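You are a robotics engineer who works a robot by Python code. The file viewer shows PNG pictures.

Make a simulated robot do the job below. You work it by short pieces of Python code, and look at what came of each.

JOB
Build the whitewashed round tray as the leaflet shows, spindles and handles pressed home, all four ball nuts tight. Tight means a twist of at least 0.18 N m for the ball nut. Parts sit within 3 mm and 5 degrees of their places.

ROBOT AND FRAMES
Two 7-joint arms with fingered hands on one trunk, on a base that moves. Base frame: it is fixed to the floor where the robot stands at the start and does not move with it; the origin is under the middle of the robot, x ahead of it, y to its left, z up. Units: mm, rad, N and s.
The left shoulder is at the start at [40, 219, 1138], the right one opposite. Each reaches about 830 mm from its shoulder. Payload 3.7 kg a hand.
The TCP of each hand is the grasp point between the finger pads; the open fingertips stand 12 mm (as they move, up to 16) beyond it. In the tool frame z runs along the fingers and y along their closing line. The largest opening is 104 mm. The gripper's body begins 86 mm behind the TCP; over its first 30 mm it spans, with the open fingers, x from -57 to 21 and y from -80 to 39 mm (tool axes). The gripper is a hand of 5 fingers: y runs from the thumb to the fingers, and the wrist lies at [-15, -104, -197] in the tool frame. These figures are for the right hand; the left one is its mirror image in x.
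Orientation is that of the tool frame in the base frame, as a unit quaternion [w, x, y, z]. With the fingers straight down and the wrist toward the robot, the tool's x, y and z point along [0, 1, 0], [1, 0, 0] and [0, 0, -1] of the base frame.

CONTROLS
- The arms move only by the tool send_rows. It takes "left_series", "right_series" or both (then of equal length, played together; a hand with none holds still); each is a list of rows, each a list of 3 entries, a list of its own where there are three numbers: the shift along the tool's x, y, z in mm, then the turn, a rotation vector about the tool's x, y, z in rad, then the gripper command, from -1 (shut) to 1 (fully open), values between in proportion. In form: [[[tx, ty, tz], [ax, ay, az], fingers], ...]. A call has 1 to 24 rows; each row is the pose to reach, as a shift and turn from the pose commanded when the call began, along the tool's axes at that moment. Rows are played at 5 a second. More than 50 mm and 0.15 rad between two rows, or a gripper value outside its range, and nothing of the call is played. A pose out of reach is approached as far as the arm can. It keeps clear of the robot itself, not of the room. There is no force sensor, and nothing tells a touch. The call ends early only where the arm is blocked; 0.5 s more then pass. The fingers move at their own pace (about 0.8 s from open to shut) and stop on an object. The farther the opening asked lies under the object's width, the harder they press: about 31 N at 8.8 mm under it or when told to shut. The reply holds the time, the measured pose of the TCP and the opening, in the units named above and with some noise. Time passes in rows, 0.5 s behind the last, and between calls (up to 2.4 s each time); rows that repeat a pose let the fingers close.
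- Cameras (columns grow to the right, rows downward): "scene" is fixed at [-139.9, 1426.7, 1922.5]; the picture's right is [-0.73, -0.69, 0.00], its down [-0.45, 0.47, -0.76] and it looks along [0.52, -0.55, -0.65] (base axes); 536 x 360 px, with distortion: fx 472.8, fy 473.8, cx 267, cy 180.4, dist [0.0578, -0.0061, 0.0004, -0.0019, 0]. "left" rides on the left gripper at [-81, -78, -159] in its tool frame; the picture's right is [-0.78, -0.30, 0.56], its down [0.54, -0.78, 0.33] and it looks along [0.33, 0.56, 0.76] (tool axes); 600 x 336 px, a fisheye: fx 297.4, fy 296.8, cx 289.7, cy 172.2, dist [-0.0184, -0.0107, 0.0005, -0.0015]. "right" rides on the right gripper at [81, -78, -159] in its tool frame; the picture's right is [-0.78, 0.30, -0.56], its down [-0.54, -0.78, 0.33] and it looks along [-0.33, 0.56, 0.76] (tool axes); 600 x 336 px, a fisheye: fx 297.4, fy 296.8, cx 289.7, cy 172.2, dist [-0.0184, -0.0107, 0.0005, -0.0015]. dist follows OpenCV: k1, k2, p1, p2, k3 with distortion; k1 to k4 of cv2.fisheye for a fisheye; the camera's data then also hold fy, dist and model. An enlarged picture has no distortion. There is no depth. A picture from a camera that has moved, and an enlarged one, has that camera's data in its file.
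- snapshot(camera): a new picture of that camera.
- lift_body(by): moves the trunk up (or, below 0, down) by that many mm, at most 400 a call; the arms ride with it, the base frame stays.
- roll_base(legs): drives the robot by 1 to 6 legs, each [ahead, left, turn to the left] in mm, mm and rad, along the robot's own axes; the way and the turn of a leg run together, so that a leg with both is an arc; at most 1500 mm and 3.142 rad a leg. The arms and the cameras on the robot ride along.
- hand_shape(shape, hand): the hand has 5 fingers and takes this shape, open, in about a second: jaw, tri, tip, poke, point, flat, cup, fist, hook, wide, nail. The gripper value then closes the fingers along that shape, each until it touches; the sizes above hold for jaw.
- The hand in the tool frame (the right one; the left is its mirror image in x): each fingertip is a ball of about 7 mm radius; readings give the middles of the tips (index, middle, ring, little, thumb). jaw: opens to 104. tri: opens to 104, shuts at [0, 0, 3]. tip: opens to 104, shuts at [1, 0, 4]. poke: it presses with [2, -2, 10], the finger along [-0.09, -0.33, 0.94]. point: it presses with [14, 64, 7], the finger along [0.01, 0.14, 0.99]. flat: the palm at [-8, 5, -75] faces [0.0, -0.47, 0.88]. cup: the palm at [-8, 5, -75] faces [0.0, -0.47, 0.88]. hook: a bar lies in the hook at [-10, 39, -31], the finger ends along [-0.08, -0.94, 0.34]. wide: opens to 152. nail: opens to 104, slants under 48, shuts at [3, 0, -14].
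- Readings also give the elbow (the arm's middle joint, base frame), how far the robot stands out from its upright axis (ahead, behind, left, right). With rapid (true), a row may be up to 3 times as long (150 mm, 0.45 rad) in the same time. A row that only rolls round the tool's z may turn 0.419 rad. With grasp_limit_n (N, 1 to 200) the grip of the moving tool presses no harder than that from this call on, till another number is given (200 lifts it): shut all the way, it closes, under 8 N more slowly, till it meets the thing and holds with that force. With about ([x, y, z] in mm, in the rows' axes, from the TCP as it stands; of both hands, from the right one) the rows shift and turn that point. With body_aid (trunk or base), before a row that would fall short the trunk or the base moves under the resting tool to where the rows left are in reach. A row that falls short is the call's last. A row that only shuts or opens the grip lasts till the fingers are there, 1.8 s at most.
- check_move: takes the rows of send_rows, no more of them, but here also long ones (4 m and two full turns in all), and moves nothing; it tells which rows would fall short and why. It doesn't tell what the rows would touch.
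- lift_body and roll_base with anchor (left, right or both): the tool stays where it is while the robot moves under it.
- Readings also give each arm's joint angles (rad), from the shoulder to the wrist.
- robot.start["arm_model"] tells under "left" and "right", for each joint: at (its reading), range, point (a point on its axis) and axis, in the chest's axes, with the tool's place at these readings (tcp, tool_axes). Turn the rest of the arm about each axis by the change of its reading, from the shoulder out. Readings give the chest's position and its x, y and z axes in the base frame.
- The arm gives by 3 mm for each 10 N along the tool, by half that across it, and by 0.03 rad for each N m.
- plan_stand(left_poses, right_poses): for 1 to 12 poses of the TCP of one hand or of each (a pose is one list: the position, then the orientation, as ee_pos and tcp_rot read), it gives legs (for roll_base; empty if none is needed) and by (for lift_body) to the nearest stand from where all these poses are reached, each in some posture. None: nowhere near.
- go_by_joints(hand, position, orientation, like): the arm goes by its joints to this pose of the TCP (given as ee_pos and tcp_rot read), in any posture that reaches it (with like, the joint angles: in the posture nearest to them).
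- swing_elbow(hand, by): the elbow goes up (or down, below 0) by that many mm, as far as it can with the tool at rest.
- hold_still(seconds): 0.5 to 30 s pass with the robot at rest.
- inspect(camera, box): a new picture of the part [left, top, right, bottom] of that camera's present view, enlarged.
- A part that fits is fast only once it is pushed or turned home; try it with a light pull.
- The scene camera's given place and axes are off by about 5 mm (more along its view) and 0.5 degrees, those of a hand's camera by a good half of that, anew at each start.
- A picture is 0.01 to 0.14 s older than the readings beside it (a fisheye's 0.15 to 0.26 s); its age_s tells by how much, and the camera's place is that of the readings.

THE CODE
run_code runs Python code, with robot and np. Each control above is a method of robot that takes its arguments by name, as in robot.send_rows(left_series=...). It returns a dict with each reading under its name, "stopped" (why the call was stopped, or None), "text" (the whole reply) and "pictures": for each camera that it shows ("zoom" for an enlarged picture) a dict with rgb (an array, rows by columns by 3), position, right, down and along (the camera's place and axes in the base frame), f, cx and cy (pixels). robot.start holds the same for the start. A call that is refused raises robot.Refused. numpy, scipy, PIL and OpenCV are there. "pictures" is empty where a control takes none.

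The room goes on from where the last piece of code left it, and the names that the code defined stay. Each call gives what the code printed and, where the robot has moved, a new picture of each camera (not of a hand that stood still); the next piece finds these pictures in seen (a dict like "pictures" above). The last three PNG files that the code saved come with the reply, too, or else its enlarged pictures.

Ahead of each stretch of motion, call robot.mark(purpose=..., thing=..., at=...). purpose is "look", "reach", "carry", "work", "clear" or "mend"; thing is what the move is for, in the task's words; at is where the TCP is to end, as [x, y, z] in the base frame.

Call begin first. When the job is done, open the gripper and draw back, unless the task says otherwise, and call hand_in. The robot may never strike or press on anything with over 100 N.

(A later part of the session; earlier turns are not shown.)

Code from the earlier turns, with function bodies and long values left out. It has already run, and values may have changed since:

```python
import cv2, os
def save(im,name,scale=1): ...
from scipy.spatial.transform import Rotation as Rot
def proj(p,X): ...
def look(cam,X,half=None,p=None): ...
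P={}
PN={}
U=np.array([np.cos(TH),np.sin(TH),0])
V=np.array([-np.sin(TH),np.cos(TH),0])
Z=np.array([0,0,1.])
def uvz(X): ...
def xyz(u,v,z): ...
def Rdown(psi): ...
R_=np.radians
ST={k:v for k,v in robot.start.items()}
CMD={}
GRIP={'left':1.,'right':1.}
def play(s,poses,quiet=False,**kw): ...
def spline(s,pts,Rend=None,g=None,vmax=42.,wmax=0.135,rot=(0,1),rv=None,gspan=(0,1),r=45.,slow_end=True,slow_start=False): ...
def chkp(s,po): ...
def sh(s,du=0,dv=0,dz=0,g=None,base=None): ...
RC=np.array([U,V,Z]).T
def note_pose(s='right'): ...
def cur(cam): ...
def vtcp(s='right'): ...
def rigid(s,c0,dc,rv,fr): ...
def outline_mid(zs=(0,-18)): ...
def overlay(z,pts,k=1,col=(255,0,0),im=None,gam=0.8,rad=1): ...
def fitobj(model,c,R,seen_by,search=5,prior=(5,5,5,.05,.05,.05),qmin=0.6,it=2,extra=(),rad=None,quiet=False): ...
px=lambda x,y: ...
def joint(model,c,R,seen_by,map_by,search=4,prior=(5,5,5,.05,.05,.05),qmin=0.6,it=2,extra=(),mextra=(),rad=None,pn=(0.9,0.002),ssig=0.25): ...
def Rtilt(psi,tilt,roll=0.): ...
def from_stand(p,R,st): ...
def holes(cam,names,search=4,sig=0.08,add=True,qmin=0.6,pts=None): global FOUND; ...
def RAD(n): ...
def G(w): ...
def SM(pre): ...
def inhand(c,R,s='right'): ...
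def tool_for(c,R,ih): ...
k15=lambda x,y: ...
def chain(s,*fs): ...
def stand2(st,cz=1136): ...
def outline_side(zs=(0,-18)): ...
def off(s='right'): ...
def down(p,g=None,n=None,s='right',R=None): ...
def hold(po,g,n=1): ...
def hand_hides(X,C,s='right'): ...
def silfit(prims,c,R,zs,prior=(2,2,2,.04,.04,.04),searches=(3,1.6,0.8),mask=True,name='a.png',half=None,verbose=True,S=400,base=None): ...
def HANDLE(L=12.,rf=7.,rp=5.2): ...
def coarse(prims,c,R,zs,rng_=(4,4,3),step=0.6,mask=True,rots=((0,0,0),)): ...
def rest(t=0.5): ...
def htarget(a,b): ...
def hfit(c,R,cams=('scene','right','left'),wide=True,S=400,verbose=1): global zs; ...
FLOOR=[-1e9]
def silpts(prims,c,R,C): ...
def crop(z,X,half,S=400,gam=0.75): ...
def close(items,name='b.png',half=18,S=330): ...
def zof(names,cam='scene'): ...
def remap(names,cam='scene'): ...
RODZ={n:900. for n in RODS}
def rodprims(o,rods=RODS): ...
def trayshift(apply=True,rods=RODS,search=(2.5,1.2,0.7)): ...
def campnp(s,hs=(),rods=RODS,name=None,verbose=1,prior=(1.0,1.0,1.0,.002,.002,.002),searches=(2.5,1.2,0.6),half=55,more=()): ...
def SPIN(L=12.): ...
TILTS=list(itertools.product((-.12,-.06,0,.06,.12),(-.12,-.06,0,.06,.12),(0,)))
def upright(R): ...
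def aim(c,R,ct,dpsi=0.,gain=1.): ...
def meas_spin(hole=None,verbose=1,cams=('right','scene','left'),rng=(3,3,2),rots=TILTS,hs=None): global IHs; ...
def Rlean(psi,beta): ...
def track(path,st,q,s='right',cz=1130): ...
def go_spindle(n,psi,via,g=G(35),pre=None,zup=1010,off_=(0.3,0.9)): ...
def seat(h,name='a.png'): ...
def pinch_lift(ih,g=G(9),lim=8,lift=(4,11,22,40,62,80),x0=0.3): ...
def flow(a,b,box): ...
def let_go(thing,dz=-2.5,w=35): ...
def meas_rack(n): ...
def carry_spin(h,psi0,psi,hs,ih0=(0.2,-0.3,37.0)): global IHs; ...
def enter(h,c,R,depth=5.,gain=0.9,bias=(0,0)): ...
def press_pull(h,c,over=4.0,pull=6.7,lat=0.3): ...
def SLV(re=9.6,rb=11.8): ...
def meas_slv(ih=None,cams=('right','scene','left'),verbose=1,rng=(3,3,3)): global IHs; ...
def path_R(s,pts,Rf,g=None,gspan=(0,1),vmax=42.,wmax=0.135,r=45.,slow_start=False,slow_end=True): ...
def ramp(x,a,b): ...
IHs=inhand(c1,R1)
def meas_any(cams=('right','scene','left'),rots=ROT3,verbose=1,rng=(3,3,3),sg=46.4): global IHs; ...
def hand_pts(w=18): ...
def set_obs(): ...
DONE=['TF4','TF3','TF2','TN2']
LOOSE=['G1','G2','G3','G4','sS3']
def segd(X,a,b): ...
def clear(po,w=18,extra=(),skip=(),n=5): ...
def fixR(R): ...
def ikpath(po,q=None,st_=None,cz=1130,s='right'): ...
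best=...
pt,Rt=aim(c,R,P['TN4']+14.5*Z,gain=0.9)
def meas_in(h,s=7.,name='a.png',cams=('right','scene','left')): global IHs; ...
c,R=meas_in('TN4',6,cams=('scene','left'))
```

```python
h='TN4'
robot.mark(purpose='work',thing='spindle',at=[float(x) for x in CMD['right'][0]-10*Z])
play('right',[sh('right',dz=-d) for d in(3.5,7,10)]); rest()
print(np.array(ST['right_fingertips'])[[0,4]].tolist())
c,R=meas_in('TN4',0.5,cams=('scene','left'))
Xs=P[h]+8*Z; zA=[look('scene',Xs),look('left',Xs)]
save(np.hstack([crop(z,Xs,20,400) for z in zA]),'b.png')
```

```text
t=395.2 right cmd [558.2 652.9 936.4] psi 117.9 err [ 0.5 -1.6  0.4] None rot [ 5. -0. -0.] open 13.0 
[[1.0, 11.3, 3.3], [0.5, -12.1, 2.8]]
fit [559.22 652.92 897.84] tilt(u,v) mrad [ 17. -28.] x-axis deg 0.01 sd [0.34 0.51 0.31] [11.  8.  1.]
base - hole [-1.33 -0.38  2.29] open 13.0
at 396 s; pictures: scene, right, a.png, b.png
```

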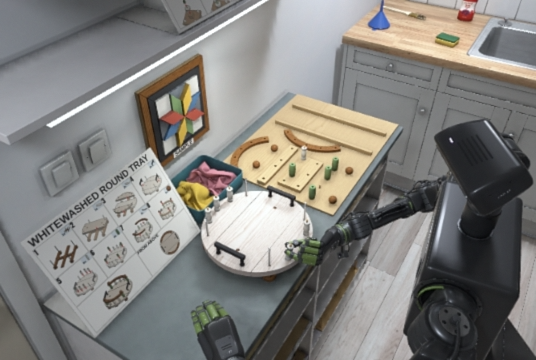

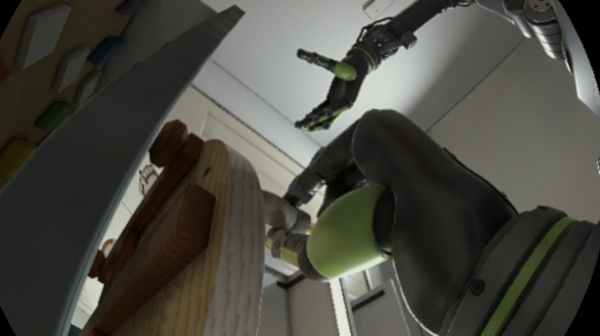

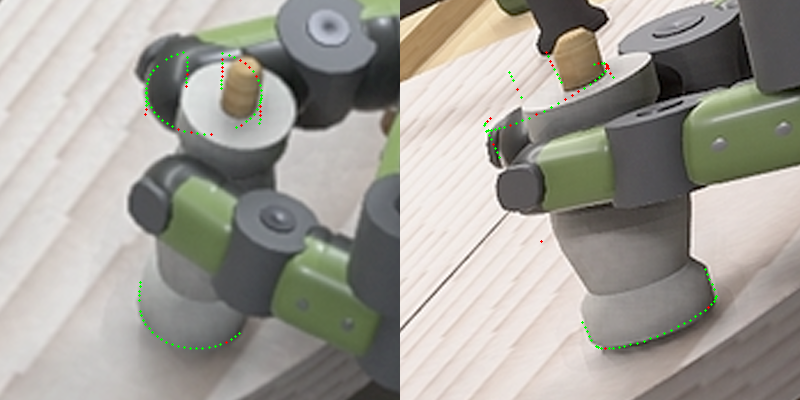

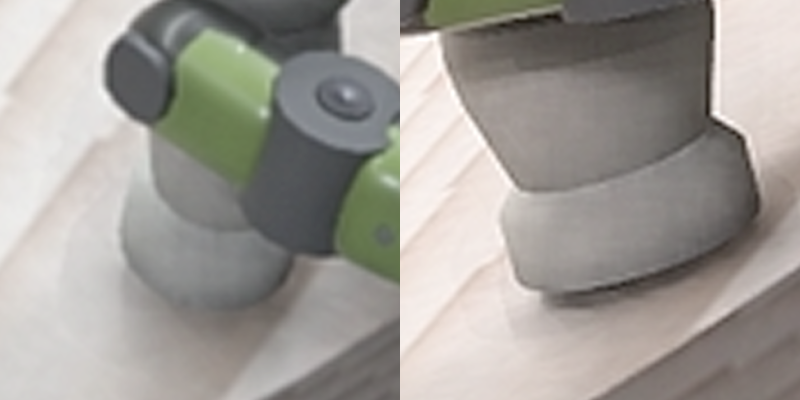

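```python
robot.mark(purpose='mend',thing='spindle',at=[float(x) for x in CMD['right'][0]])
p,Rc=CMD['right']; p1=p+Rc@np.array([0,0,-1.5])-1.5*Z
play('right',[(p,Rc,G(20)),(p1,Rc,G(25))]); rest()
X=P[h]+25*Z; zs=[look('scene',X),look('left',X)]
c,R=coarse(SPIN(),P[h]+2*Z,RC,zs,rng_=(1,1,2.5),step=0.5,rots=TILTS)
c,R=silfit(SPIN(),c,R,zs,prior=(1,1,2,.06,.06,.001),searches=(1.8,1.1,0.7),verbose=2)
print('base - hole',uvz(c-P[h]).round(2),'neck in hand',inhand(c+37*R[:,2],R)[0].round(2),'upright neck in hand',inhand(P[h]+39*Z,R)[0].round(2),np.array(ST['right_fingertips'])[[0,4]].tolist())
```

```text
t=397.3 right cmd [556.9 652.2 934.8] psi 117.9 err [ 1.4 -1.7  0.8] None rot [ 5. -0. -0.] open 26.2 
fit [559.66 653.8  897.32] tilt(u,v) mrad [-2.  4.] x-axis deg 0.00 sd [0.26 0.36 0.21] [7. 5. 1.]
   scene {'tp': (16, -0.0), 'tf': (45, 0.05), 'head': (14, -0.2), 'belly': (3, 0.2), 'base': (5, -0.01), 'bb': (21, 0.1)}
   left {'tp': (16, 0.1), 'tf': (32, 0.01), 'head': (13, -0.05), 'belly': (3, 0.25), 'base': (10, -0.05), 'bb': (26, -0.13)}
base - hole [-0.89  0.5   1.77] neck in hand [0.73 1.55 2.55] upright neck in hand [0.51 0.55 3.11] [[-0.1, 19.4, 4.3], [-0.6, -19.6, 3.2]]
at 398 s; pictures: scene, right, a.png
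```

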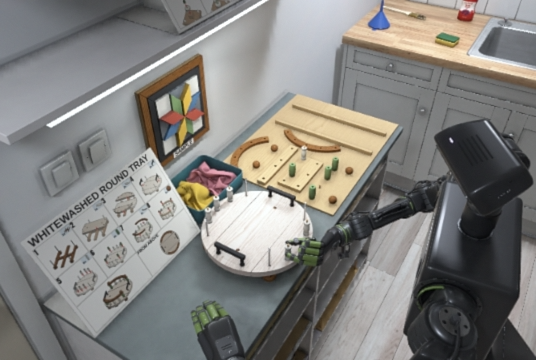

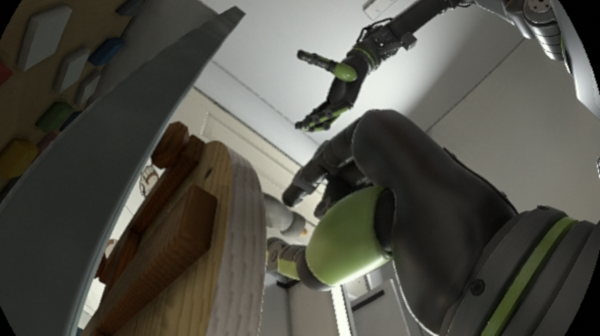

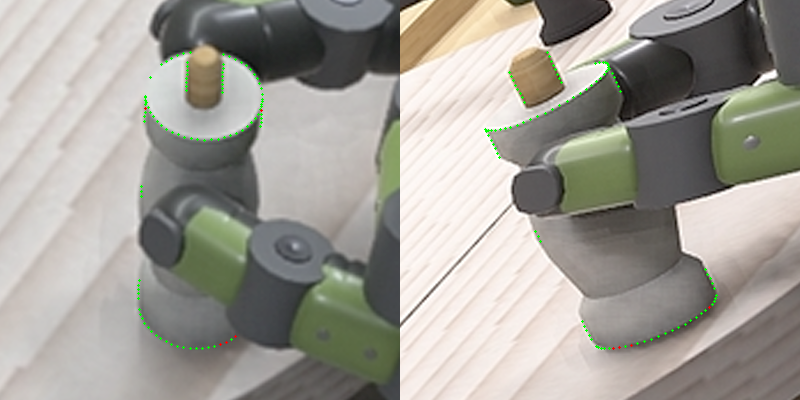

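```python
p,Rc=CMD['right']; p1=p+Rc@np.array([0,1.0,-1.0])-2.3*Z
play('right',[(p1,Rc,GRIP['right']),(p1,Rc,G(9)),(p1,Rc,G(9))],grasp_limit_n=8)
print(np.array(ST['right_fingertips'])[[0,4]].tolist())
robot.mark(purpose='work',thing='spindle',at=[float(x) for x in p1-5*Z])
play('right',[sh('right',dz=-d) for d in(2.5,5)]); rest()
print(np.array(ST['right_fingertips'])[[0,4]].tolist())
def meas_tilt(h,s=1.):
    X=P[h]+25*Z; zs=[look('scene',X),look('left',X)]; FLOOR[0]=895.0
    c,R=coarse(SPIN()[:6],P[h]+s*Z,RC,zs,rng_=(1,1,2.5),step=0.5,rots=TILTS,mask=False)
    c,R=silfit(SPIN()[:6],c,R,zs,prior=(1,1,2,.06,.06,.001),searches=(1.8,1.1,0.7),verbose=1)
    print('base - hole',uvz(c-P[h]).round(2),'neck in hand',inhand(c+36*R[:,2],R)[0].round(2)); return c,R
c,R=meas_tilt(h)
zA=[look('scene',Xs),look('left',Xs)]
save(np.hstack([crop(z,Xs,20,400) for z in zA]),'b.png')
```

```text
t=399.2 right cmd [555.5 652.6 932.4] psi 117.9 err [-0.1 -1.3  0.2] None rot [ 5. -0. -0.] open 11.6 
[[1.1, 11.7, 4.8], [0.0, -16.2, 3.0]]
t=400.1 right cmd [555.5 652.6 927.4] psi 117.9 err [-0.7 -1.1  1.4] None rot [ 7. -4.  1.] open 10.6 
[[1.1, 11.7, 4.8], [-0.5, -15.0, 3.4]]
fit [560.02 653.3  896.05] tilt(u,v) mrad [-5.  7.] x-axis deg 0.00 sd [0.21 0.3  0.19] [6. 4. 1.]
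base - hole [-0.53  0.    0.5 ] neck in hand [-1.87 -1.01  5.5 ]
at 401 s; pictures: scene, right, a.png, b.png
```

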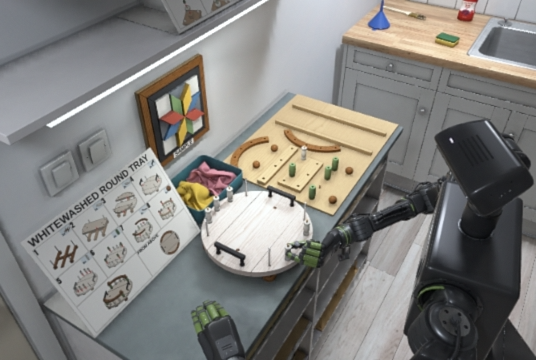

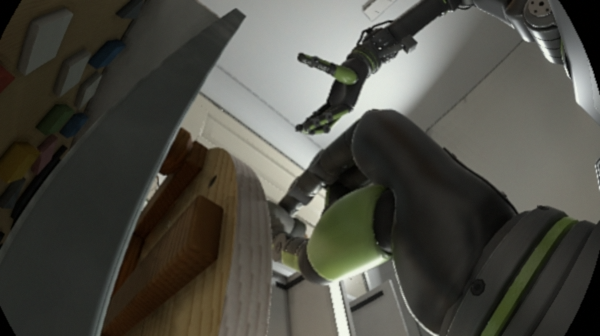

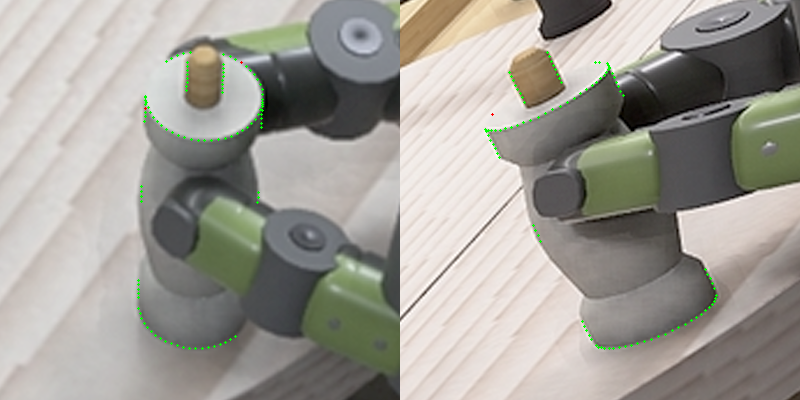

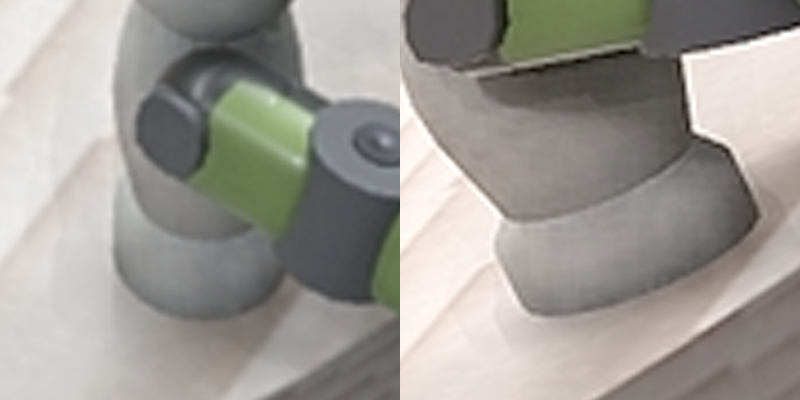

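```python
play('right',[sh('right',dz=-1.5)]); rest()
c,R=meas_tilt(h); zA2=[look('scene',Xs),look('left',Xs)]
play('right',[sh('right',dz=4),sh('right',dz=8.5)]); rest()
c,R=meas_tilt(h); zB=[look('scene',Xs),look('left',Xs)]
ims=[crop(z,Xs,30,300) for z in(zA[0],zA2[0],zB[0],zA[1],zA2[1],zB[1])]; save(np.vstack([np.hstack(ims[:3]),np.hstack(ims[3:])]),'b.png'); gi=[i.astype(np.float32).mean(2) for i in ims]
for k,nm,bs in((0,'scene',(105,170,190,215)),(1,'scene',(105,170,190,215)),(3,'left',(130,140,235,210)),(4,'left',(130,140,235,210))):
    print(nm,k,'spindle',flow(gi[k],gi[k+1],bs),'plank',flow(gi[k],gi[k+1],(10,150,100,290)))
```

```text
t=401.1 right cmd [555.5 652.6 925.9] psi 117.9 err [-0.6 -0.9  2.8] None rot [ 9. -5.  1.] open 11.3 
fit [560.43 653.04 895.53] tilt(u,v) mrad [-5.  8.] x-axis deg 0.00 sd [0.22 0.31 0.19] [6. 5. 1.]
base - hole [-0.11 -0.26 -0.01] neck in hand [-1.62 -2.29  5.22]
t=402.3 right cmd [555.5 652.6 934.4] psi 117.9 err [ 0.6 -0.6 -1.7] None rot [ 5. -0. -0.] open 11.7 
fit [561.55 651.99 895.24] tilt(u,v) mrad [14.  2.] x-axis deg -0.00 sd [0.22 0.31 0.19] [6. 5. 1.]
base - hole [ 1.01 -1.31 -0.31] neck in hand [ 2.35 -3.22  4.86]
scene 0 spindle (0.998, array([-0.06,  0.07])) plank (0.998, array([ 0.05, -0.12]))
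scene 1 spindle (0.987, array([-3.86, -5.8 ])) plank (0.99, array([-3.45, -5.72]))
left 3 spindle (0.993, array([-1.71,  2.25])) plank (0.994, array([-1.72,  2.25]))
left 4 spindle (0.986, array([-4.06, -1.06])) plank (0.93, array([-2.82,  0.68]))
at 403 s; pictures: scene, right, a.png, b.png
```

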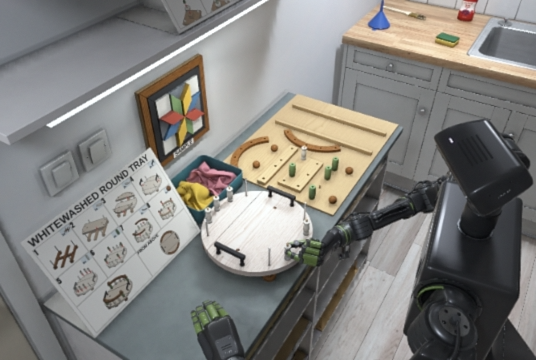

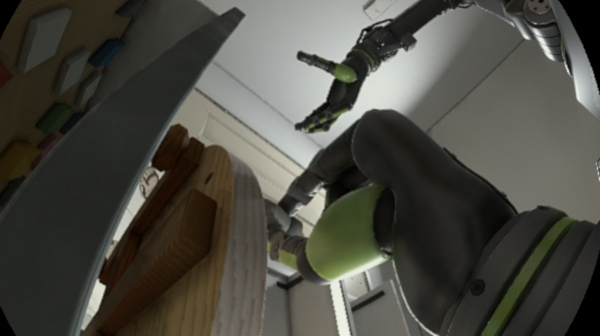

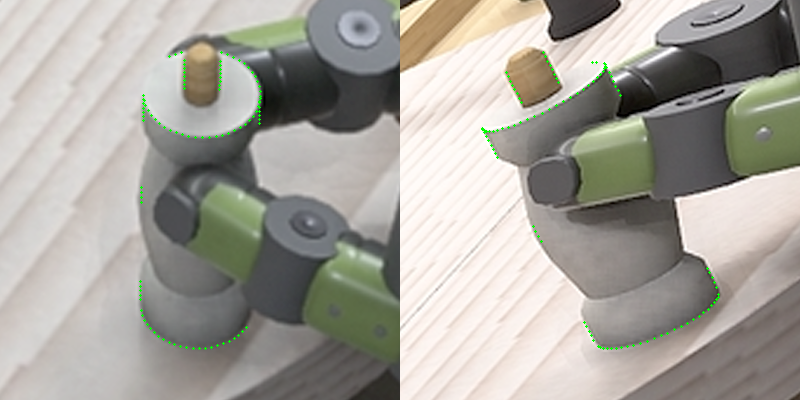

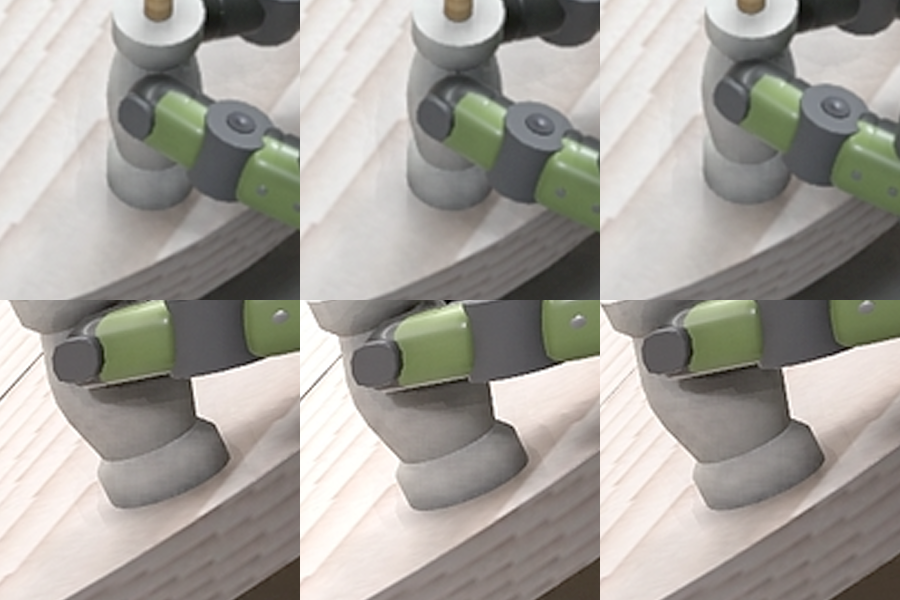

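```python
DONE.append('TN4'); LOOSE.remove('sS3'); set_obs()
let_go('spindle',dz=-3.5,w=33)
p0,R0=CMD['right']; dv0=Rot.from_matrix(R0@Rlean(118,97).T).as_rotvec()
tgt=P['sS3']+xyz(0.3,0.9,0); tgt[2]=901.0
def Rf_(x):
    b=1-ramp(x,0.05,0.42); a=1-ramp(x,0.27,0.82); return Rot.from_rotvec(dv0*b).as_matrix()@Rlean(15+103*a,97*b)
po=path_R('right',[np.r_[p0[:2],1025],xyz(620,655,1055),xyz(690,470,1040),np.r_[tgt[:2],990],tgt],Rf_,r=50,slow_start=True,g=G(35),gspan=(0.5,0.6))
clear(po,w=35,n=8); ikpath(po); ok=chkp('right',po)
```

```text
closest: [((4, 0), ('thumb', 'TN4')), ((9, 0), ('index', 'TN4')), ((10, 0), ('thumb', 'TN4p')), ((15, 0), ('index', 'TN4p')), ((20, 0), ('thumbbase', 'tray')), ((22, 0), ('mid', 'TN4')), ((28, 0), ('mid', 'TN4p')), ((28, 0), ('thumbbase', 'TN2'))]
ik: worst err 0 least margin (0.1, 3, 3)
30 rows: every row is in reach
at 404 s; pictures: scene, right
```

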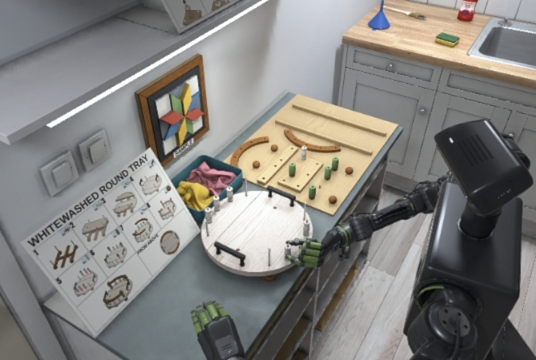

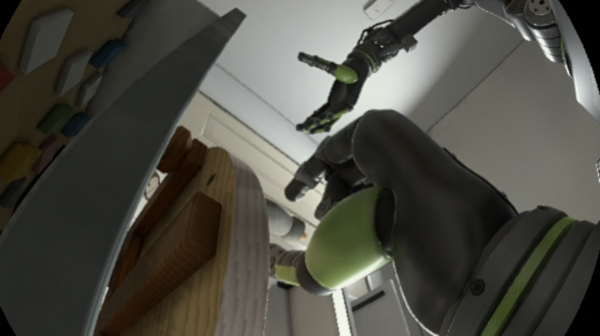

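```python
robot.mark(purpose='reach',thing='spindle',at=[float(x) for x in tgt])
play('right',po); rest()
c,ih=meas_rack('sS3')
remap(['TN3'])
seat('TN4',name='b.png')
```

```text
t=407.9 right cmd [ 666.   533.4 1045.1] psi 94.4 err [ 0.7 -1.6 -1.2] None rot [ 1.  4. -2.] open 36.2 
t=411.3 right cmd [751.7 197.9 901. ] psi 15.0 err [ 1.3 -1.6 -1.9] None rot [-0.  3.  4.] open 37.7 
fit [752.07 196.91 863.47] tilt(u,v) mrad [-2.  1.] x-axis deg 0.00 sd [0.24 0.19 0.33] [4. 5. 1.]
in hand [ 0.77 -0.71  0.55] tips [[-0.3, 24.5, 3.8], [0.0, -25.5, 2.2]]
TN3 [ 0.36 -0.18]; 
TN4 base - hole [0.41 0.16 0.61] tilt [-3.  8.]
at 412 s; pictures: scene, right, a.png, b.png
```

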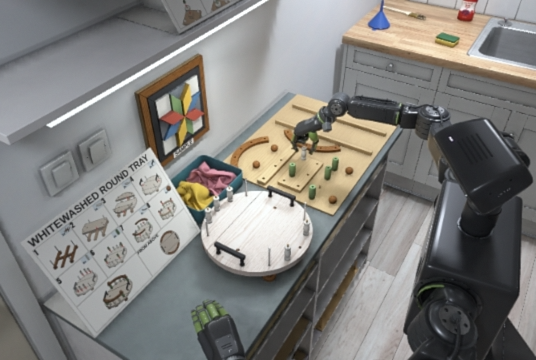

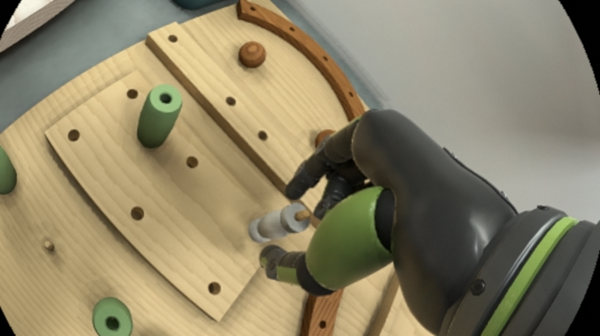

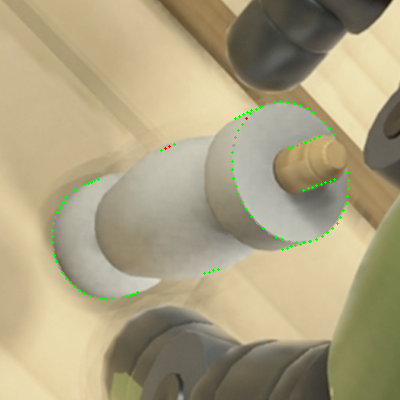

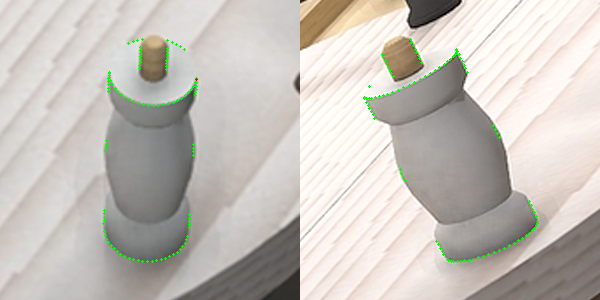

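```python
def pinch_lift(ih,g=G(9),lim=8,x0=0.3,dz=0.,w1=28):
    p,Rc=CMD['right']; p1=p+Rc@np.array([ih[0]-x0,ih[1]*0.8,0])+dz*Z
    play('right',[(p1,Rc,G(w1)),(p1,Rc,g),(p1,Rc,g)],grasp_limit_n=lim)
    print('tips',np.array(ST['right_fingertips'])[[0,4]].tolist())
pinch_lift(np.array([0.5,-0.4,0]),dz=1.3)
c,R=carry_spin('TN3',15,20,[],ih0=(0.2,0,37.0))
```

```text
t=414.3 right cmd [751.3 198.  902.3] psi 15.0 err [ 1.  -1.1 -1.2] None rot [0. 0. 4.] open 14.3 
tips [[1.2, 12.2, 4.6], [0.2, -13.7, 2.6]]
19 rows: every row is in reach
t=418.7 right cmd [550.1 598.9 952.3] psi 20.0 err [-0.9  0.6  0.6] None rot [3. 0. 0.] open 12.8 
right views 2 tcp [543.75 596.75 958.65] minus cmd [-6.35 -2.15  6.32] [-0.  11.4  8.2]
fit [543.86 597.14 918.  ] tilt(u,v) mrad [23. 12.] x-axis deg 5.46 sd [0.21 0.18 0.2 ] [5. 5. 1.]
in hand: grip [0.42 1.19 5.65] tip [ 0.08  0.5  52.65] open 12.8
pin tip - hole [-6.52 -1.9  10.47] base - hole [-6.25 -1.76 22.47]
at 419 s; pictures: scene, right, a.png
```

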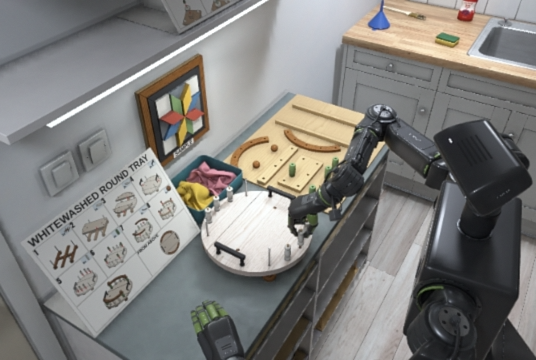

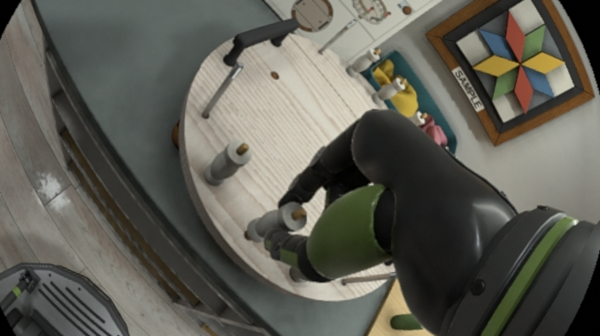

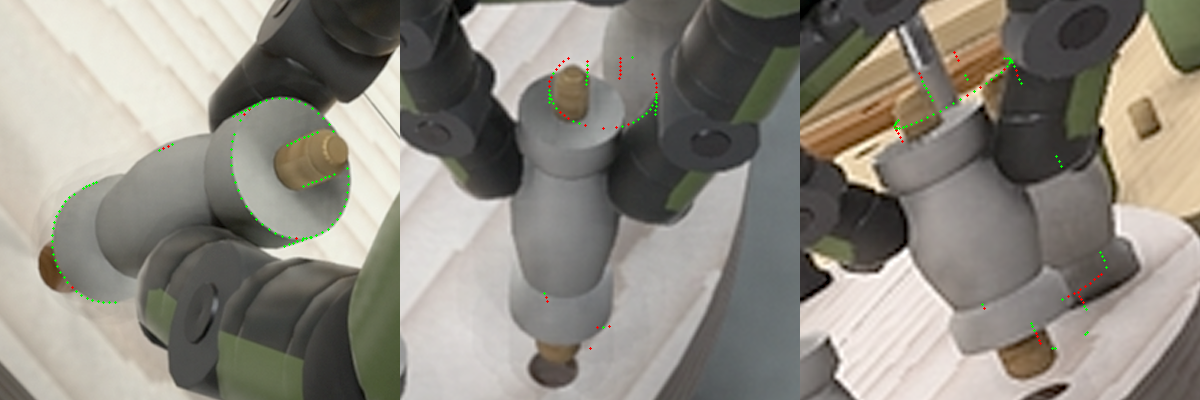

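```python
pid=note_pose('right'); PN.pop(pid,None)
IHs=(np.array([0.2,0,37.5]),Rdown(R_(15)).T@RC)
c,R=meas_spin('TN3',verbose=2,rng=(3,3,3))
```

```text
fit [548.52 601.39 914.6 ] tilt(u,v) mrad [ 1. 17.] x-axis deg 4.99 sd [0.12 0.17 0.14] [4. 3. 1.]
   right {'tp': (16, 0.18), 'tf': (51, -0.09), 'head': (14, -0.0), 'belly': (4, 0.3), 'base': (5, 0.0), 'bb': (26, 0.02)}
   scene {'tp': (16, 0.18), 'tf': (48, -0.1), 'head': (13, -0.21), 'base': (10, -0.08), 'bb': (26, -0.18), 'pin': (4, -0.1), 'tip': (2, -0.37)}
   left {'tp': (16, -0.03), 'tf': (36, 0.08), 'head': (13, -0.06), 'belly': (4, 0.06), 'base': (10, -0.0), 'bb': (26, -0.04), 'pin': (18, -0.1), 'tip': (8, -0.22)}
in hand: grip [ 1.68 -0.12  2.67] tip [ 0.83 -0.47 49.66] open 12.8
pin tip - hole [-1.6   2.29  7.07] base - hole [-1.58  2.5  19.07]
at 419 s; pictures: a.png
```

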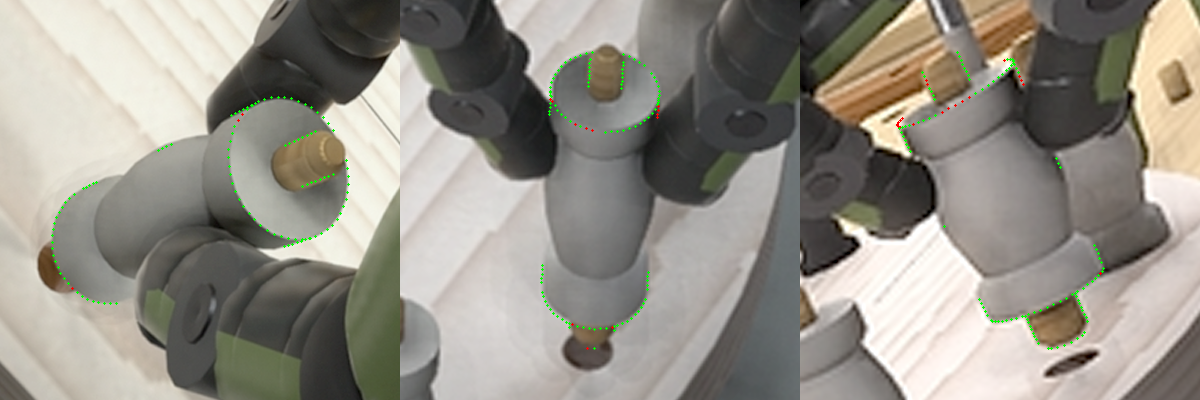

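```python
def show_hole(X,r,cams=('right','scene','left'),half=14,name='b.png',more=None):
    ims=[]; th=np.linspace(0,2*np.pi,24,endpoint=False); C=X+r*(np.outer(np.cos(th),U)+np.outer(np.sin(th),V))
    for k in cams:
        z=look(k,X)
        if z is None: continue
        S=400; s=z['f']/((X-z['position'])@z['along']); cc=proj(z,X); kk=S/2/(half*s); im=crop(z,X,half,S)
        for uv in (proj(z,C)-cc)*kk+S/2: cv2.circle(im,(int(round(uv[0])),int(round(uv[1]))),1,(255,0,0),-1)
        if more is not None:
            for uv in (proj(z,more)-cc)*kk+S/2: cv2.circle(im,(int(round(uv[0])),int(round(uv[1]))),1,(0,255,255),-1)
        ims.append(im)
    save(np.hstack(ims),name)
show_hole(P['TN3'],4.35)
```

```text
at 419 s; pictures: b.png
```

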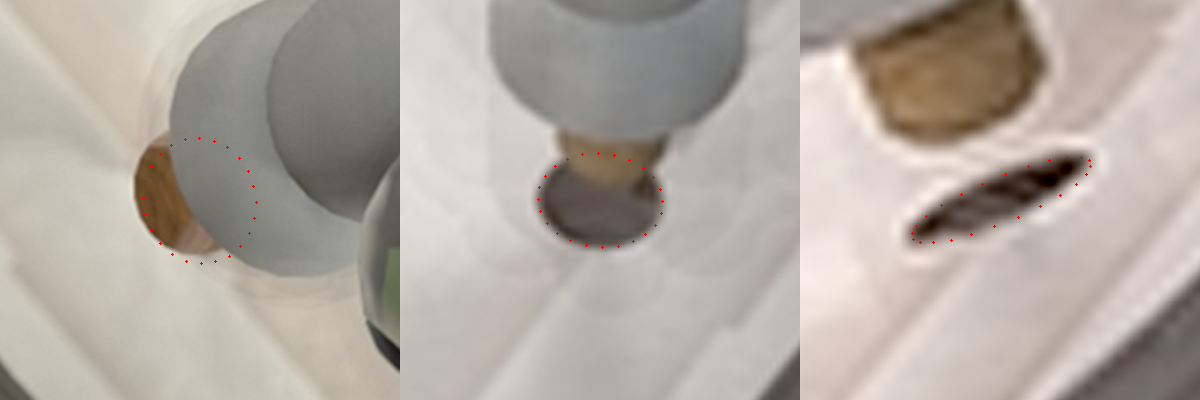

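```python
c,R=enter('TN3',c,R,bias=(0,0.6))
```

```text
t=420.8 right cmd [551.6 596.4 940.2] psi 20.0 err [-1.2  0.  -0.2] None rot [-3.  1.  1.] open 12.8 
fit [550.29 599.04 902.79] tilt(u,v) mrad [  7. -10.] x-axis deg 0.00 sd [0.18 0.24 0.15] [6. 5. 1.]
base - hole [0.19 0.14 7.26] open 12.8
at 421 s; pictures: scene, right, a.png
```

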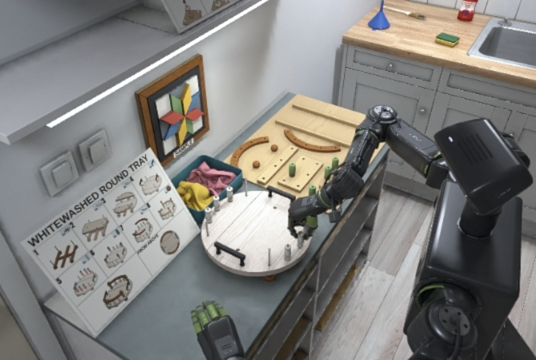

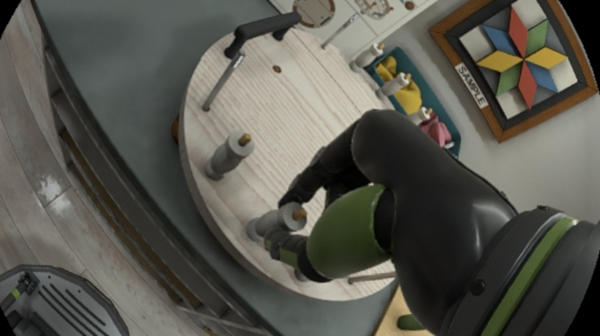

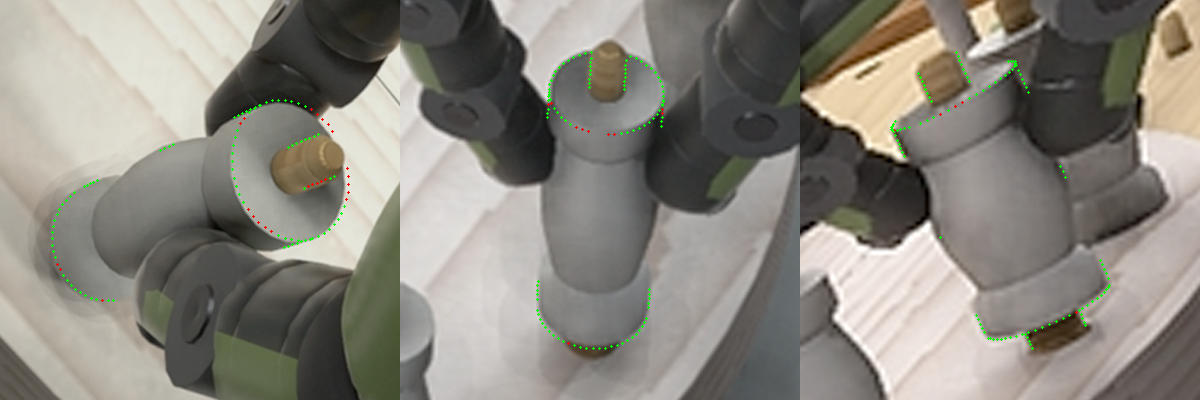

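```python
press_pull('TN3',c)
```

```text
t=422.3 right cmd [551.6 596.4 929. ] psi 20.0 err [-0.  -0.7  3.1] None rot [-3. -2.  3.] open 13.8 
pressed:
fit [550.01 599.06 896.1 ] tilt(u,v) mrad [  7. -14.] x-axis deg 0.00 sd [0.14 0.17 0.13] [4. 3. 1.]
base - hole [-0.09  0.16  0.57] open 13.8
t=423.6 right cmd [551.6 596.4 935.7] psi 20.0 err [-0.7 -0.7 -0.9] None rot [-3.  4.  1.] open 13.8 
pulled:
fit [549.93 598.85 897.34] tilt(u,v) mrad [ 32. -10.] x-axis deg 0.01 sd [0.2  0.2  0.18] [5. 5. 1.]
base - hole [-0.17 -0.05  1.81] open 13.8
scene px (5/mm): spindle (0.98, array([-0.89, -6.74])) plank (0.998, array([-1.2 , -5.06]))
left px (5/mm): spindle (0.957, array([-6.58, -7.18])) plank (0.997, array([-6.74, -7.85]))
at 424 s; pictures: scene, right, b.png
```

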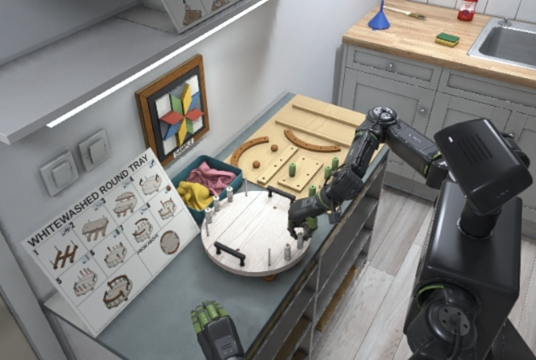

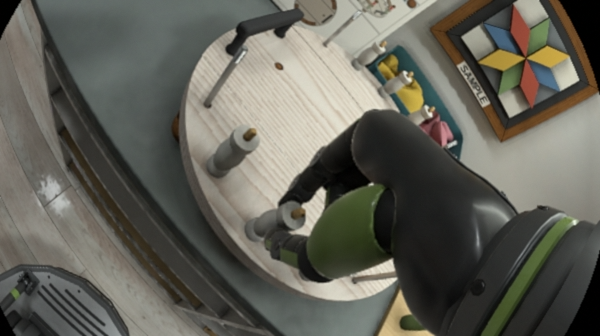

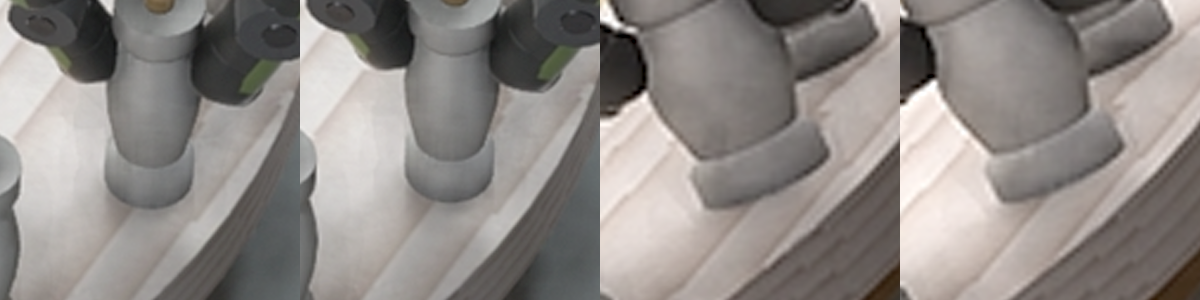

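```python
DONE.append('TN3'); set_obs()
let_go('spindle',dz=-3)
def go_sleeve(n,psi,off_=(0.3,0.9),zup=1012,lean=-10):
    p0=CMD['right'][0]; Rp=Rlean(psi,lean); tgt=P[n]-11.7*Z-Rp@np.array([0.3,-0.3,3.3])+xyz(off_[0],off_[1],0.7)
    robot.mark(purpose='reach',thing='sleeve',at=[float(x) for x in tgt])
    po=spline('right',[np.r_[p0[:2],zup],np.r_[tgt[:2],max(985,zup-25)],tgt],Rend=Rp,r=40,slow_start=True,rot=(0.2,0.75),g=G(38),gspan=(0.3,0.7))
    clear(po[2:],w=38,skip=(n,)); assert chkp('right',po); play('right',po); rest()
def meas_stand(n):
    c0=P[n]-49.7*Z; FLOOR[0]=-1e9; zs=[look('right',c0+25*Z,half=55)]
    c,R=coarse(SLV(),c0,RC,zs,rng_=(3,3,0),mask=False)
    c,R=silfit(SLV(),c,RC,zs,prior=(2,2,0.1,.005,.005,.001),mask=True,name='a.png',base=(c0,RC),searches=(2,1.2,0.7))
    ih=inhand(c+38*Z,R)[0]; print('in hand',ih.round(2),'tips',np.array(ST['right_fingertips'])[[0,4]].tolist()); return c,R,ih
go_sleeve('G1',10)
c,R,ih=meas_stand('G1')
for h in DONE:
    c_,R_1=seat(h,name=None); P['p'+h]=c_+50*R_1[:,2]
trayshift()
```

```text
closest: [((26, 0), ('thumb', 'TN3p')), ((27, 0), ('thumb', 'TN3')), ((27, 3), ('index', 'RnR')), ((28, 0), ('index', 'TN3p')), ((29, 0), ('index', 'TN3'))]
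13 rows: every row is in reach
t=429.3 right cmd [637.9 352.4 891.1] psi 10.0 err [-1.   0.2  0.9] None rot [ 0. -7.  3.] open 38.7 
fit [637.26 352.73 849.2 ] tilt(u,v) mrad [ 0. -1.] x-axis deg 0.00 sd [0.22 0.18 0.1 ] [4. 4. 1.]
in hand [-0.95 -0.19  3.93] tips [[-0.3, 25.4, 3.9], [0.4, -26.8, 2.6]]
TF4 base - hole [ 1.53 -2.31 -1.78] tilt [-3.  4.]
TF3 base - hole [ 0.92 -1.23 -1.35] tilt [-1. -2.]
TF2 base - hole [-0.1   0.12  0.29] tilt [-3.  5.]
TN2 base - hole [ 0.69 -1.37 -1.02] tilt [-4.  8.]
TN4 base - hole [ 0.25 -0.52 -1.12] tilt [ 5. -7.]
TN3 base - hole [ 0.1  -0.79 -0.89] tilt [-1.  3.]
tray moved [ 0.03 -0.1  -0.  ] mrad -0.0
at 430 s; pictures: scene, right, a.png
```

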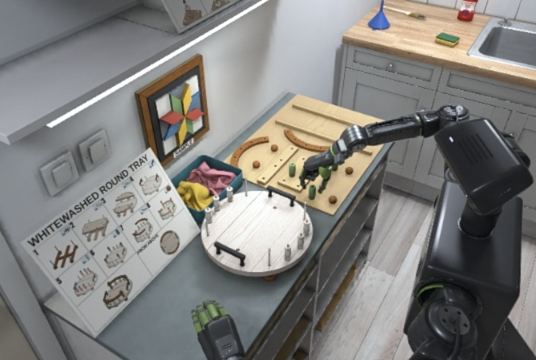

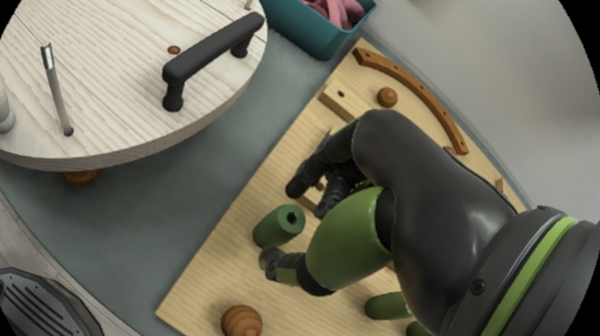

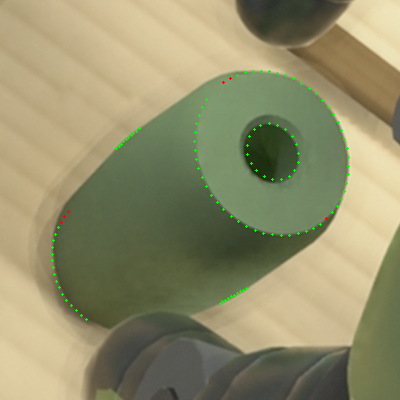

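```python
def rodfit(n,zs,z0=900,name=None):
    RODZ[n]=z0; o=P[n].copy(); fl=FLOOR[0]; FLOOR[0]=-1e9
    pr=[q for q in rodprims(o,[n]) if q[0]!='tip']
    out=[]
    for z in zs:
        c_,R_2=silfit(pr,o,RC,[z],prior=(1.5,1.5,0.01,1e-4,1e-4,1e-4),searches=(2.2,1.2,0.7),name=None,verbose=0); out.append(c_-o)
    FLOOR[0]=fl; return out
def shifted(z,d):
    z=dict(z); z['position']=np.array(z['position'])-d; return z
def meas_rod(n,cams=('right','scene','left'),verbose=1,rng=(3,3,3),rots=TILTS,z0=900):
    """held sleeve against its rod: each view is first lined up on the rod itself"""
    global IHs
    p,Rt=vtcp(); c0=p+Rt@IHs[0]; R0=Rt@IHs[1]; X=c0+8*R0[:,2]; FLOOR[0]=-1e9
    zs=[z for z in (look(k,X,half=65 if k=='right' else None) for k in cams) if z is not None]
    ds=rodfit(n,zs,z0); print('view shifts',[uvz(d)[:2].round(2).tolist() for d in ds]); zs2=[shifted(z,d) for z,d in zip(zs,ds)]
    c,R=coarse(SLV(),c0,R0,zs2,rng_=rng,rots=rots)
    c,R=silfit(SLV(),c,R,zs2,prior=(2,2,2,.06,.06,.001),verbose=verbose,searches=(2,1.2,0.7)); IHs=inhand(c,R)
    print('foot - rod tip',uvz(c-P[n]).round(2),'grip in hand',inhand(c+38*R[:,2],R)[0].round(2),'open',ST['right_opening']); return c,R
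def carry_slv(c,R,ih,n,psi,lean=-10):
    global IHs
    p,Rc=CMD['right']; d=Rc@np.array([ih[0]-0.2,ih[1]*0.8+0.3,0]); d[2]=0; p1=p+d; pv,Rv=vtcp(); IHs=(Rv.T@(c-pv-d),Rv.T@R)
    play('right',[(p1,Rc,G(31)),(p1,Rc,G(15)),(p1,Rc,G(15))],grasp_limit_n=8); F=np.array(ST['right_fingertips'])[[0,4]]; print('tips',F.tolist())
    assert 30<F[0,1]-F[1,1]<39
    Rp=Rlean(psi,lean); pt=P[n]+8*Z-Rp@IHs[0]+xyz(0.3,0.9,0); robot.mark(purpose='carry',thing='sleeve',at=[float(x) for x in pt-78*Z])
    mid=p1+(pt-p1)*0.4; mid[2]=1030
    po=chain('right',[sh('right',dz=d) for d in(5,13,25)],lambda s:spline(s,[np.r_[p1[:2],990],mid,np.r_[pt[:2],1040],pt],Rend=Rp,r=45,rot=(0.2,0.7)))
    clear(po[3:],w=22,extra=[(IHs[0]+s*IHs[1][:,2],10,'sleeve') for s in(8,25)],skip=LOOSE,n=3); assert chkp('right',po); play('right',po); rest()
    return meas_rod(n,verbose=2)
c,R=carry_slv(c,R,ih,'RfR',0)
```

```text
t=431.7 right cmd [638.2 351.4 891.1] psi 10.0 err [-1.7 -0.7  0.3] None rot [ 0. -7.  3.] open 21.6 
tips [[1.2, 15.4, 3.4], [-0.5, -17.5, 2.3]]
closest: [((3, 8), ('sleeve', 'RfR')), ((38, 8), ('thumb', 'RfR')), ((39, 8), ('index', 'RfR'))]
12 rows: every row is in reach
t=435.3 right cmd [ 799.3  497.6 1018. ] psi 0.0 err [ 0.2 -2.2  0.5] None rot [ 6. -0.  1.] open 21.6 
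view shifts [[0.96, -0.82], [0.02, -0.04], [-0.07, -0.34]]
fit [797.87 499.47 977.31] tilt(u,v) mrad [  7. -19.] x-axis deg -10.15 sd [0.22 0.21 0.1 ] [5. 5. 1.]
   right {'tf': (57, -0.05), 'hole': (19, 0.05), 'belly': (10, -0.18), 'bb': (23, 0.09)}
   scene {'tf': (57, -0.1), 'hole': (19, -0.15), 'belly': (10, 0.1), 'bb': (28, -0.25)}
   left {'tf': (52, -0.21), 'hole': (19, -0.05), 'belly': (19, -0.07), 'bb': (28, -0.15)}
foot - rod tip [-0.59  1.9   9.36] grip in hand [ 1.92 -1.11  2.97] open 21.1
at 436 s; pictures: scene, right, a.png
```

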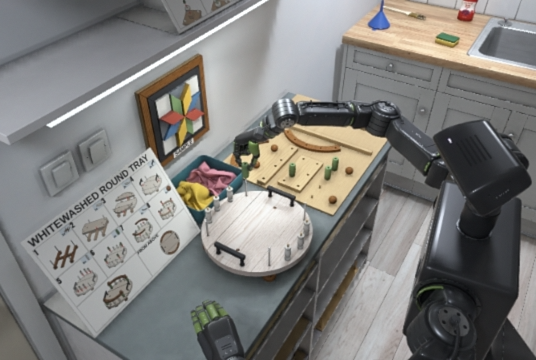

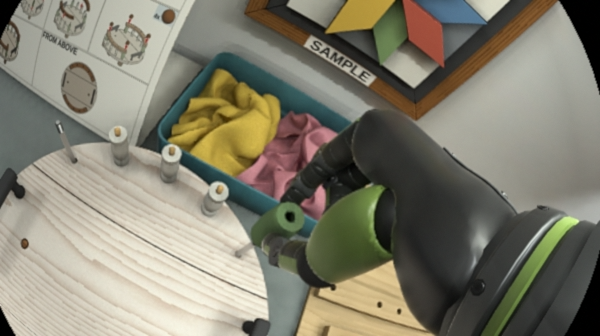

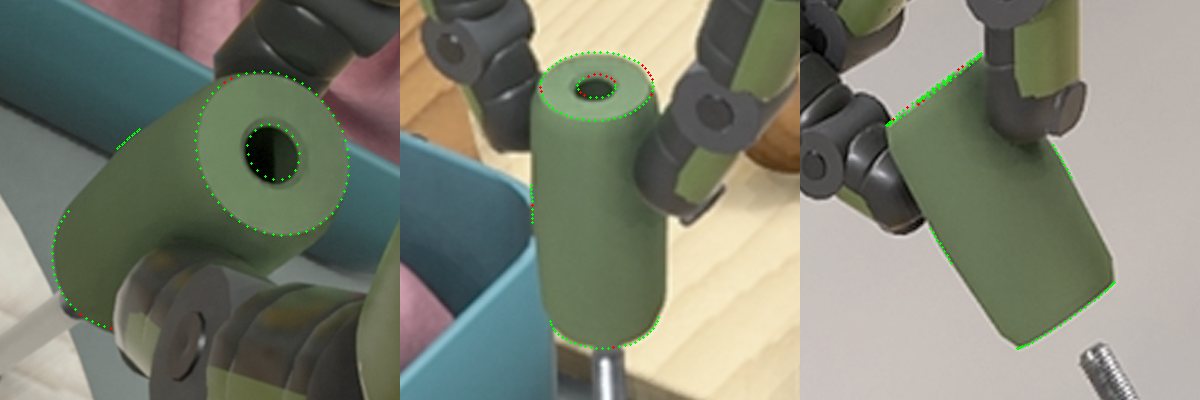

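```python
def rodfit(n,zs,z0=900,name=None):
    RODZ[n]=z0; o=P[n].copy(); fl=FLOOR[0]; FLOOR[0]=-1e9; out=[]
    for z in zs:
        L=z['cam']=='left'; pr=[q for q in rodprims(o,[n]) if L or q[0]!='tip']
        if L: pr=[('rod','cyl',0,0,2.8,max(z0-o[2],-35),-12),('thr','cyl',0,0,2.75,-9,-2),('tip','top',0,0,2.05,0),('tip','top',0,0,1.6,0)]
        c_,R_2=silfit(pr,o,RC,[z],prior=(1.5,1.5,1.5 if L else 0.01,1e-4,1e-4,1e-4),searches=(2.2,1.2,0.7),name='c.png' if L else None,verbose=0,S=250); out.append(c_-o)
    FLOOR[0]=fl; return out
def meas_rod(n,cams=('right','scene','left'),verbose=1,rng=(3,3,3),rots=TILTS,z0=900):
    global IHs
    p,Rt=vtcp(); c0=p+Rt@IHs[0]; R0=Rt@IHs[1]; X=c0+8*R0[:,2]; FLOOR[0]=-1e9
    zs=[z for z in (look(k,X,half=65 if k=='right' else None) for k in cams) if z is not None]
    ds=rodfit(n,zs,z0); print('view shifts',[uvz(d).round(2).tolist() for d in ds]); zs2=[shifted(z,d) for z,d in zip(zs,ds)]
    c,R=coarse(SLV(),c0,R0,zs2,rng_=rng,rots=rots)
    c,R=silfit(SLV(),c,R,zs2,prior=(2,2,2,.06,.06,.001),verbose=verbose,searches=(2,1.2,0.7)); IHs=inhand(c,R)
    print('foot - rod tip',uvz(c-P[n]).round(2),'grip in hand',inhand(c+38*R[:,2],R)[0].round(2),'open',ST['right_opening'])
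    c2,R2=silfit(SLV(),c,R,zs2[1:],prior=(2,2,2,.02,.02,.001),verbose=0,searches=(1.2,0.7),name=None); print('scene+left only',uvz(c2-P[n]).round(2))
    return c,R
c,R=meas_rod('RfR')
```

```text
view shifts [[0.59, -0.7, -0.0], [0.03, -0.02, 0.0], [-0.02, -0.38, 0.86]]
fit [798.31 499.08 976.57] tilt(u,v) mrad [ 11. -20.] x-axis deg -10.15 sd [0.21 0.21 0.1 ] [5. 5. 1.]
foot - rod tip [-0.15  1.52  8.63] grip in hand [ 1.34 -0.52  3.61] open 21.1
scene+left only [-0.59  2.39  8.66]
at 436 s; pictures: c.png, a.png
```

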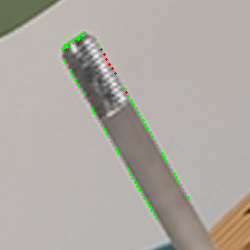

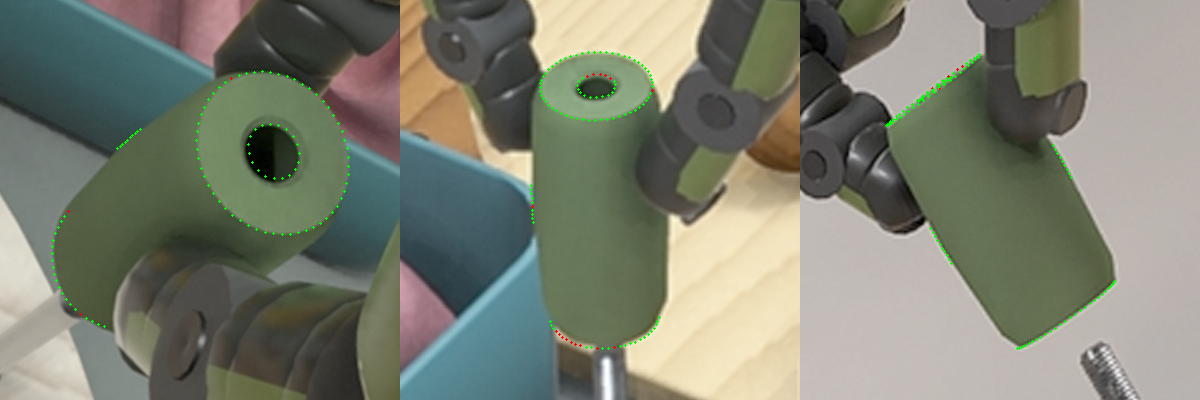

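```python
def onto(n,c,R,depth=5.):
    pt,Rt=aim(c,R,P[n]-depth*Z,gain=0.9); p0=CMD['right'][0]; gap=(c-P[n])[2]; g=GRIP['right']
    po=[(np.r_[pt[:2],p0[2]-gap*0.45],Rt,g),(np.r_[pt[:2],p0[2]-gap+0.6],Rt,g),(np.r_[pt[:2],pt[2]+2.5],Rt,g),(pt,Rt,g)]
    play('right',po); rest()
    global IHs
    p,Rt=vtcp(); c0=p+Rt@IHs[0]; R0=Rt@IHs[1]; X=c0+15*R0[:,2]
    zs=[look(k,X,half=65 if k=='right' else None) for k in('right','scene','left')]
    c,R=coarse(SLV(),c0,R0,zs,rng_=(2,2,4),rots=TILTS); c,R=silfit(SLV(),c,R,zs,prior=(2,2,2,.06,.06,.001),searches=(2,1.2,0.7))
    print('foot - rod tip',uvz(c-P[n]).round(2),'in hand change',(inhand(c,R)[0]-IHs[0]).round(2)); return c,R
c=P['RfR']+xyz(-0.35,1.8,8.6)
c,R=onto('RfR',c,R)
```

```text
t=437.0 right cmd [ 799.3  496.5 1004.4] psi 0.0 err [-0.3 -1.3 -0.4] None rot [ 1.  1. -1.] open 21.1 
fit [798.31 497.46 964.45] tilt(u,v) mrad [-2.  7.] x-axis deg -10.27 sd [0.21 0.21 0.11] [5. 5. 1.]
foot - rod tip [-0.14 -0.11 -3.5 ] in hand change [-0.09 -0.23 -1.79]
at 437 s; pictures: scene, right, a.png
```

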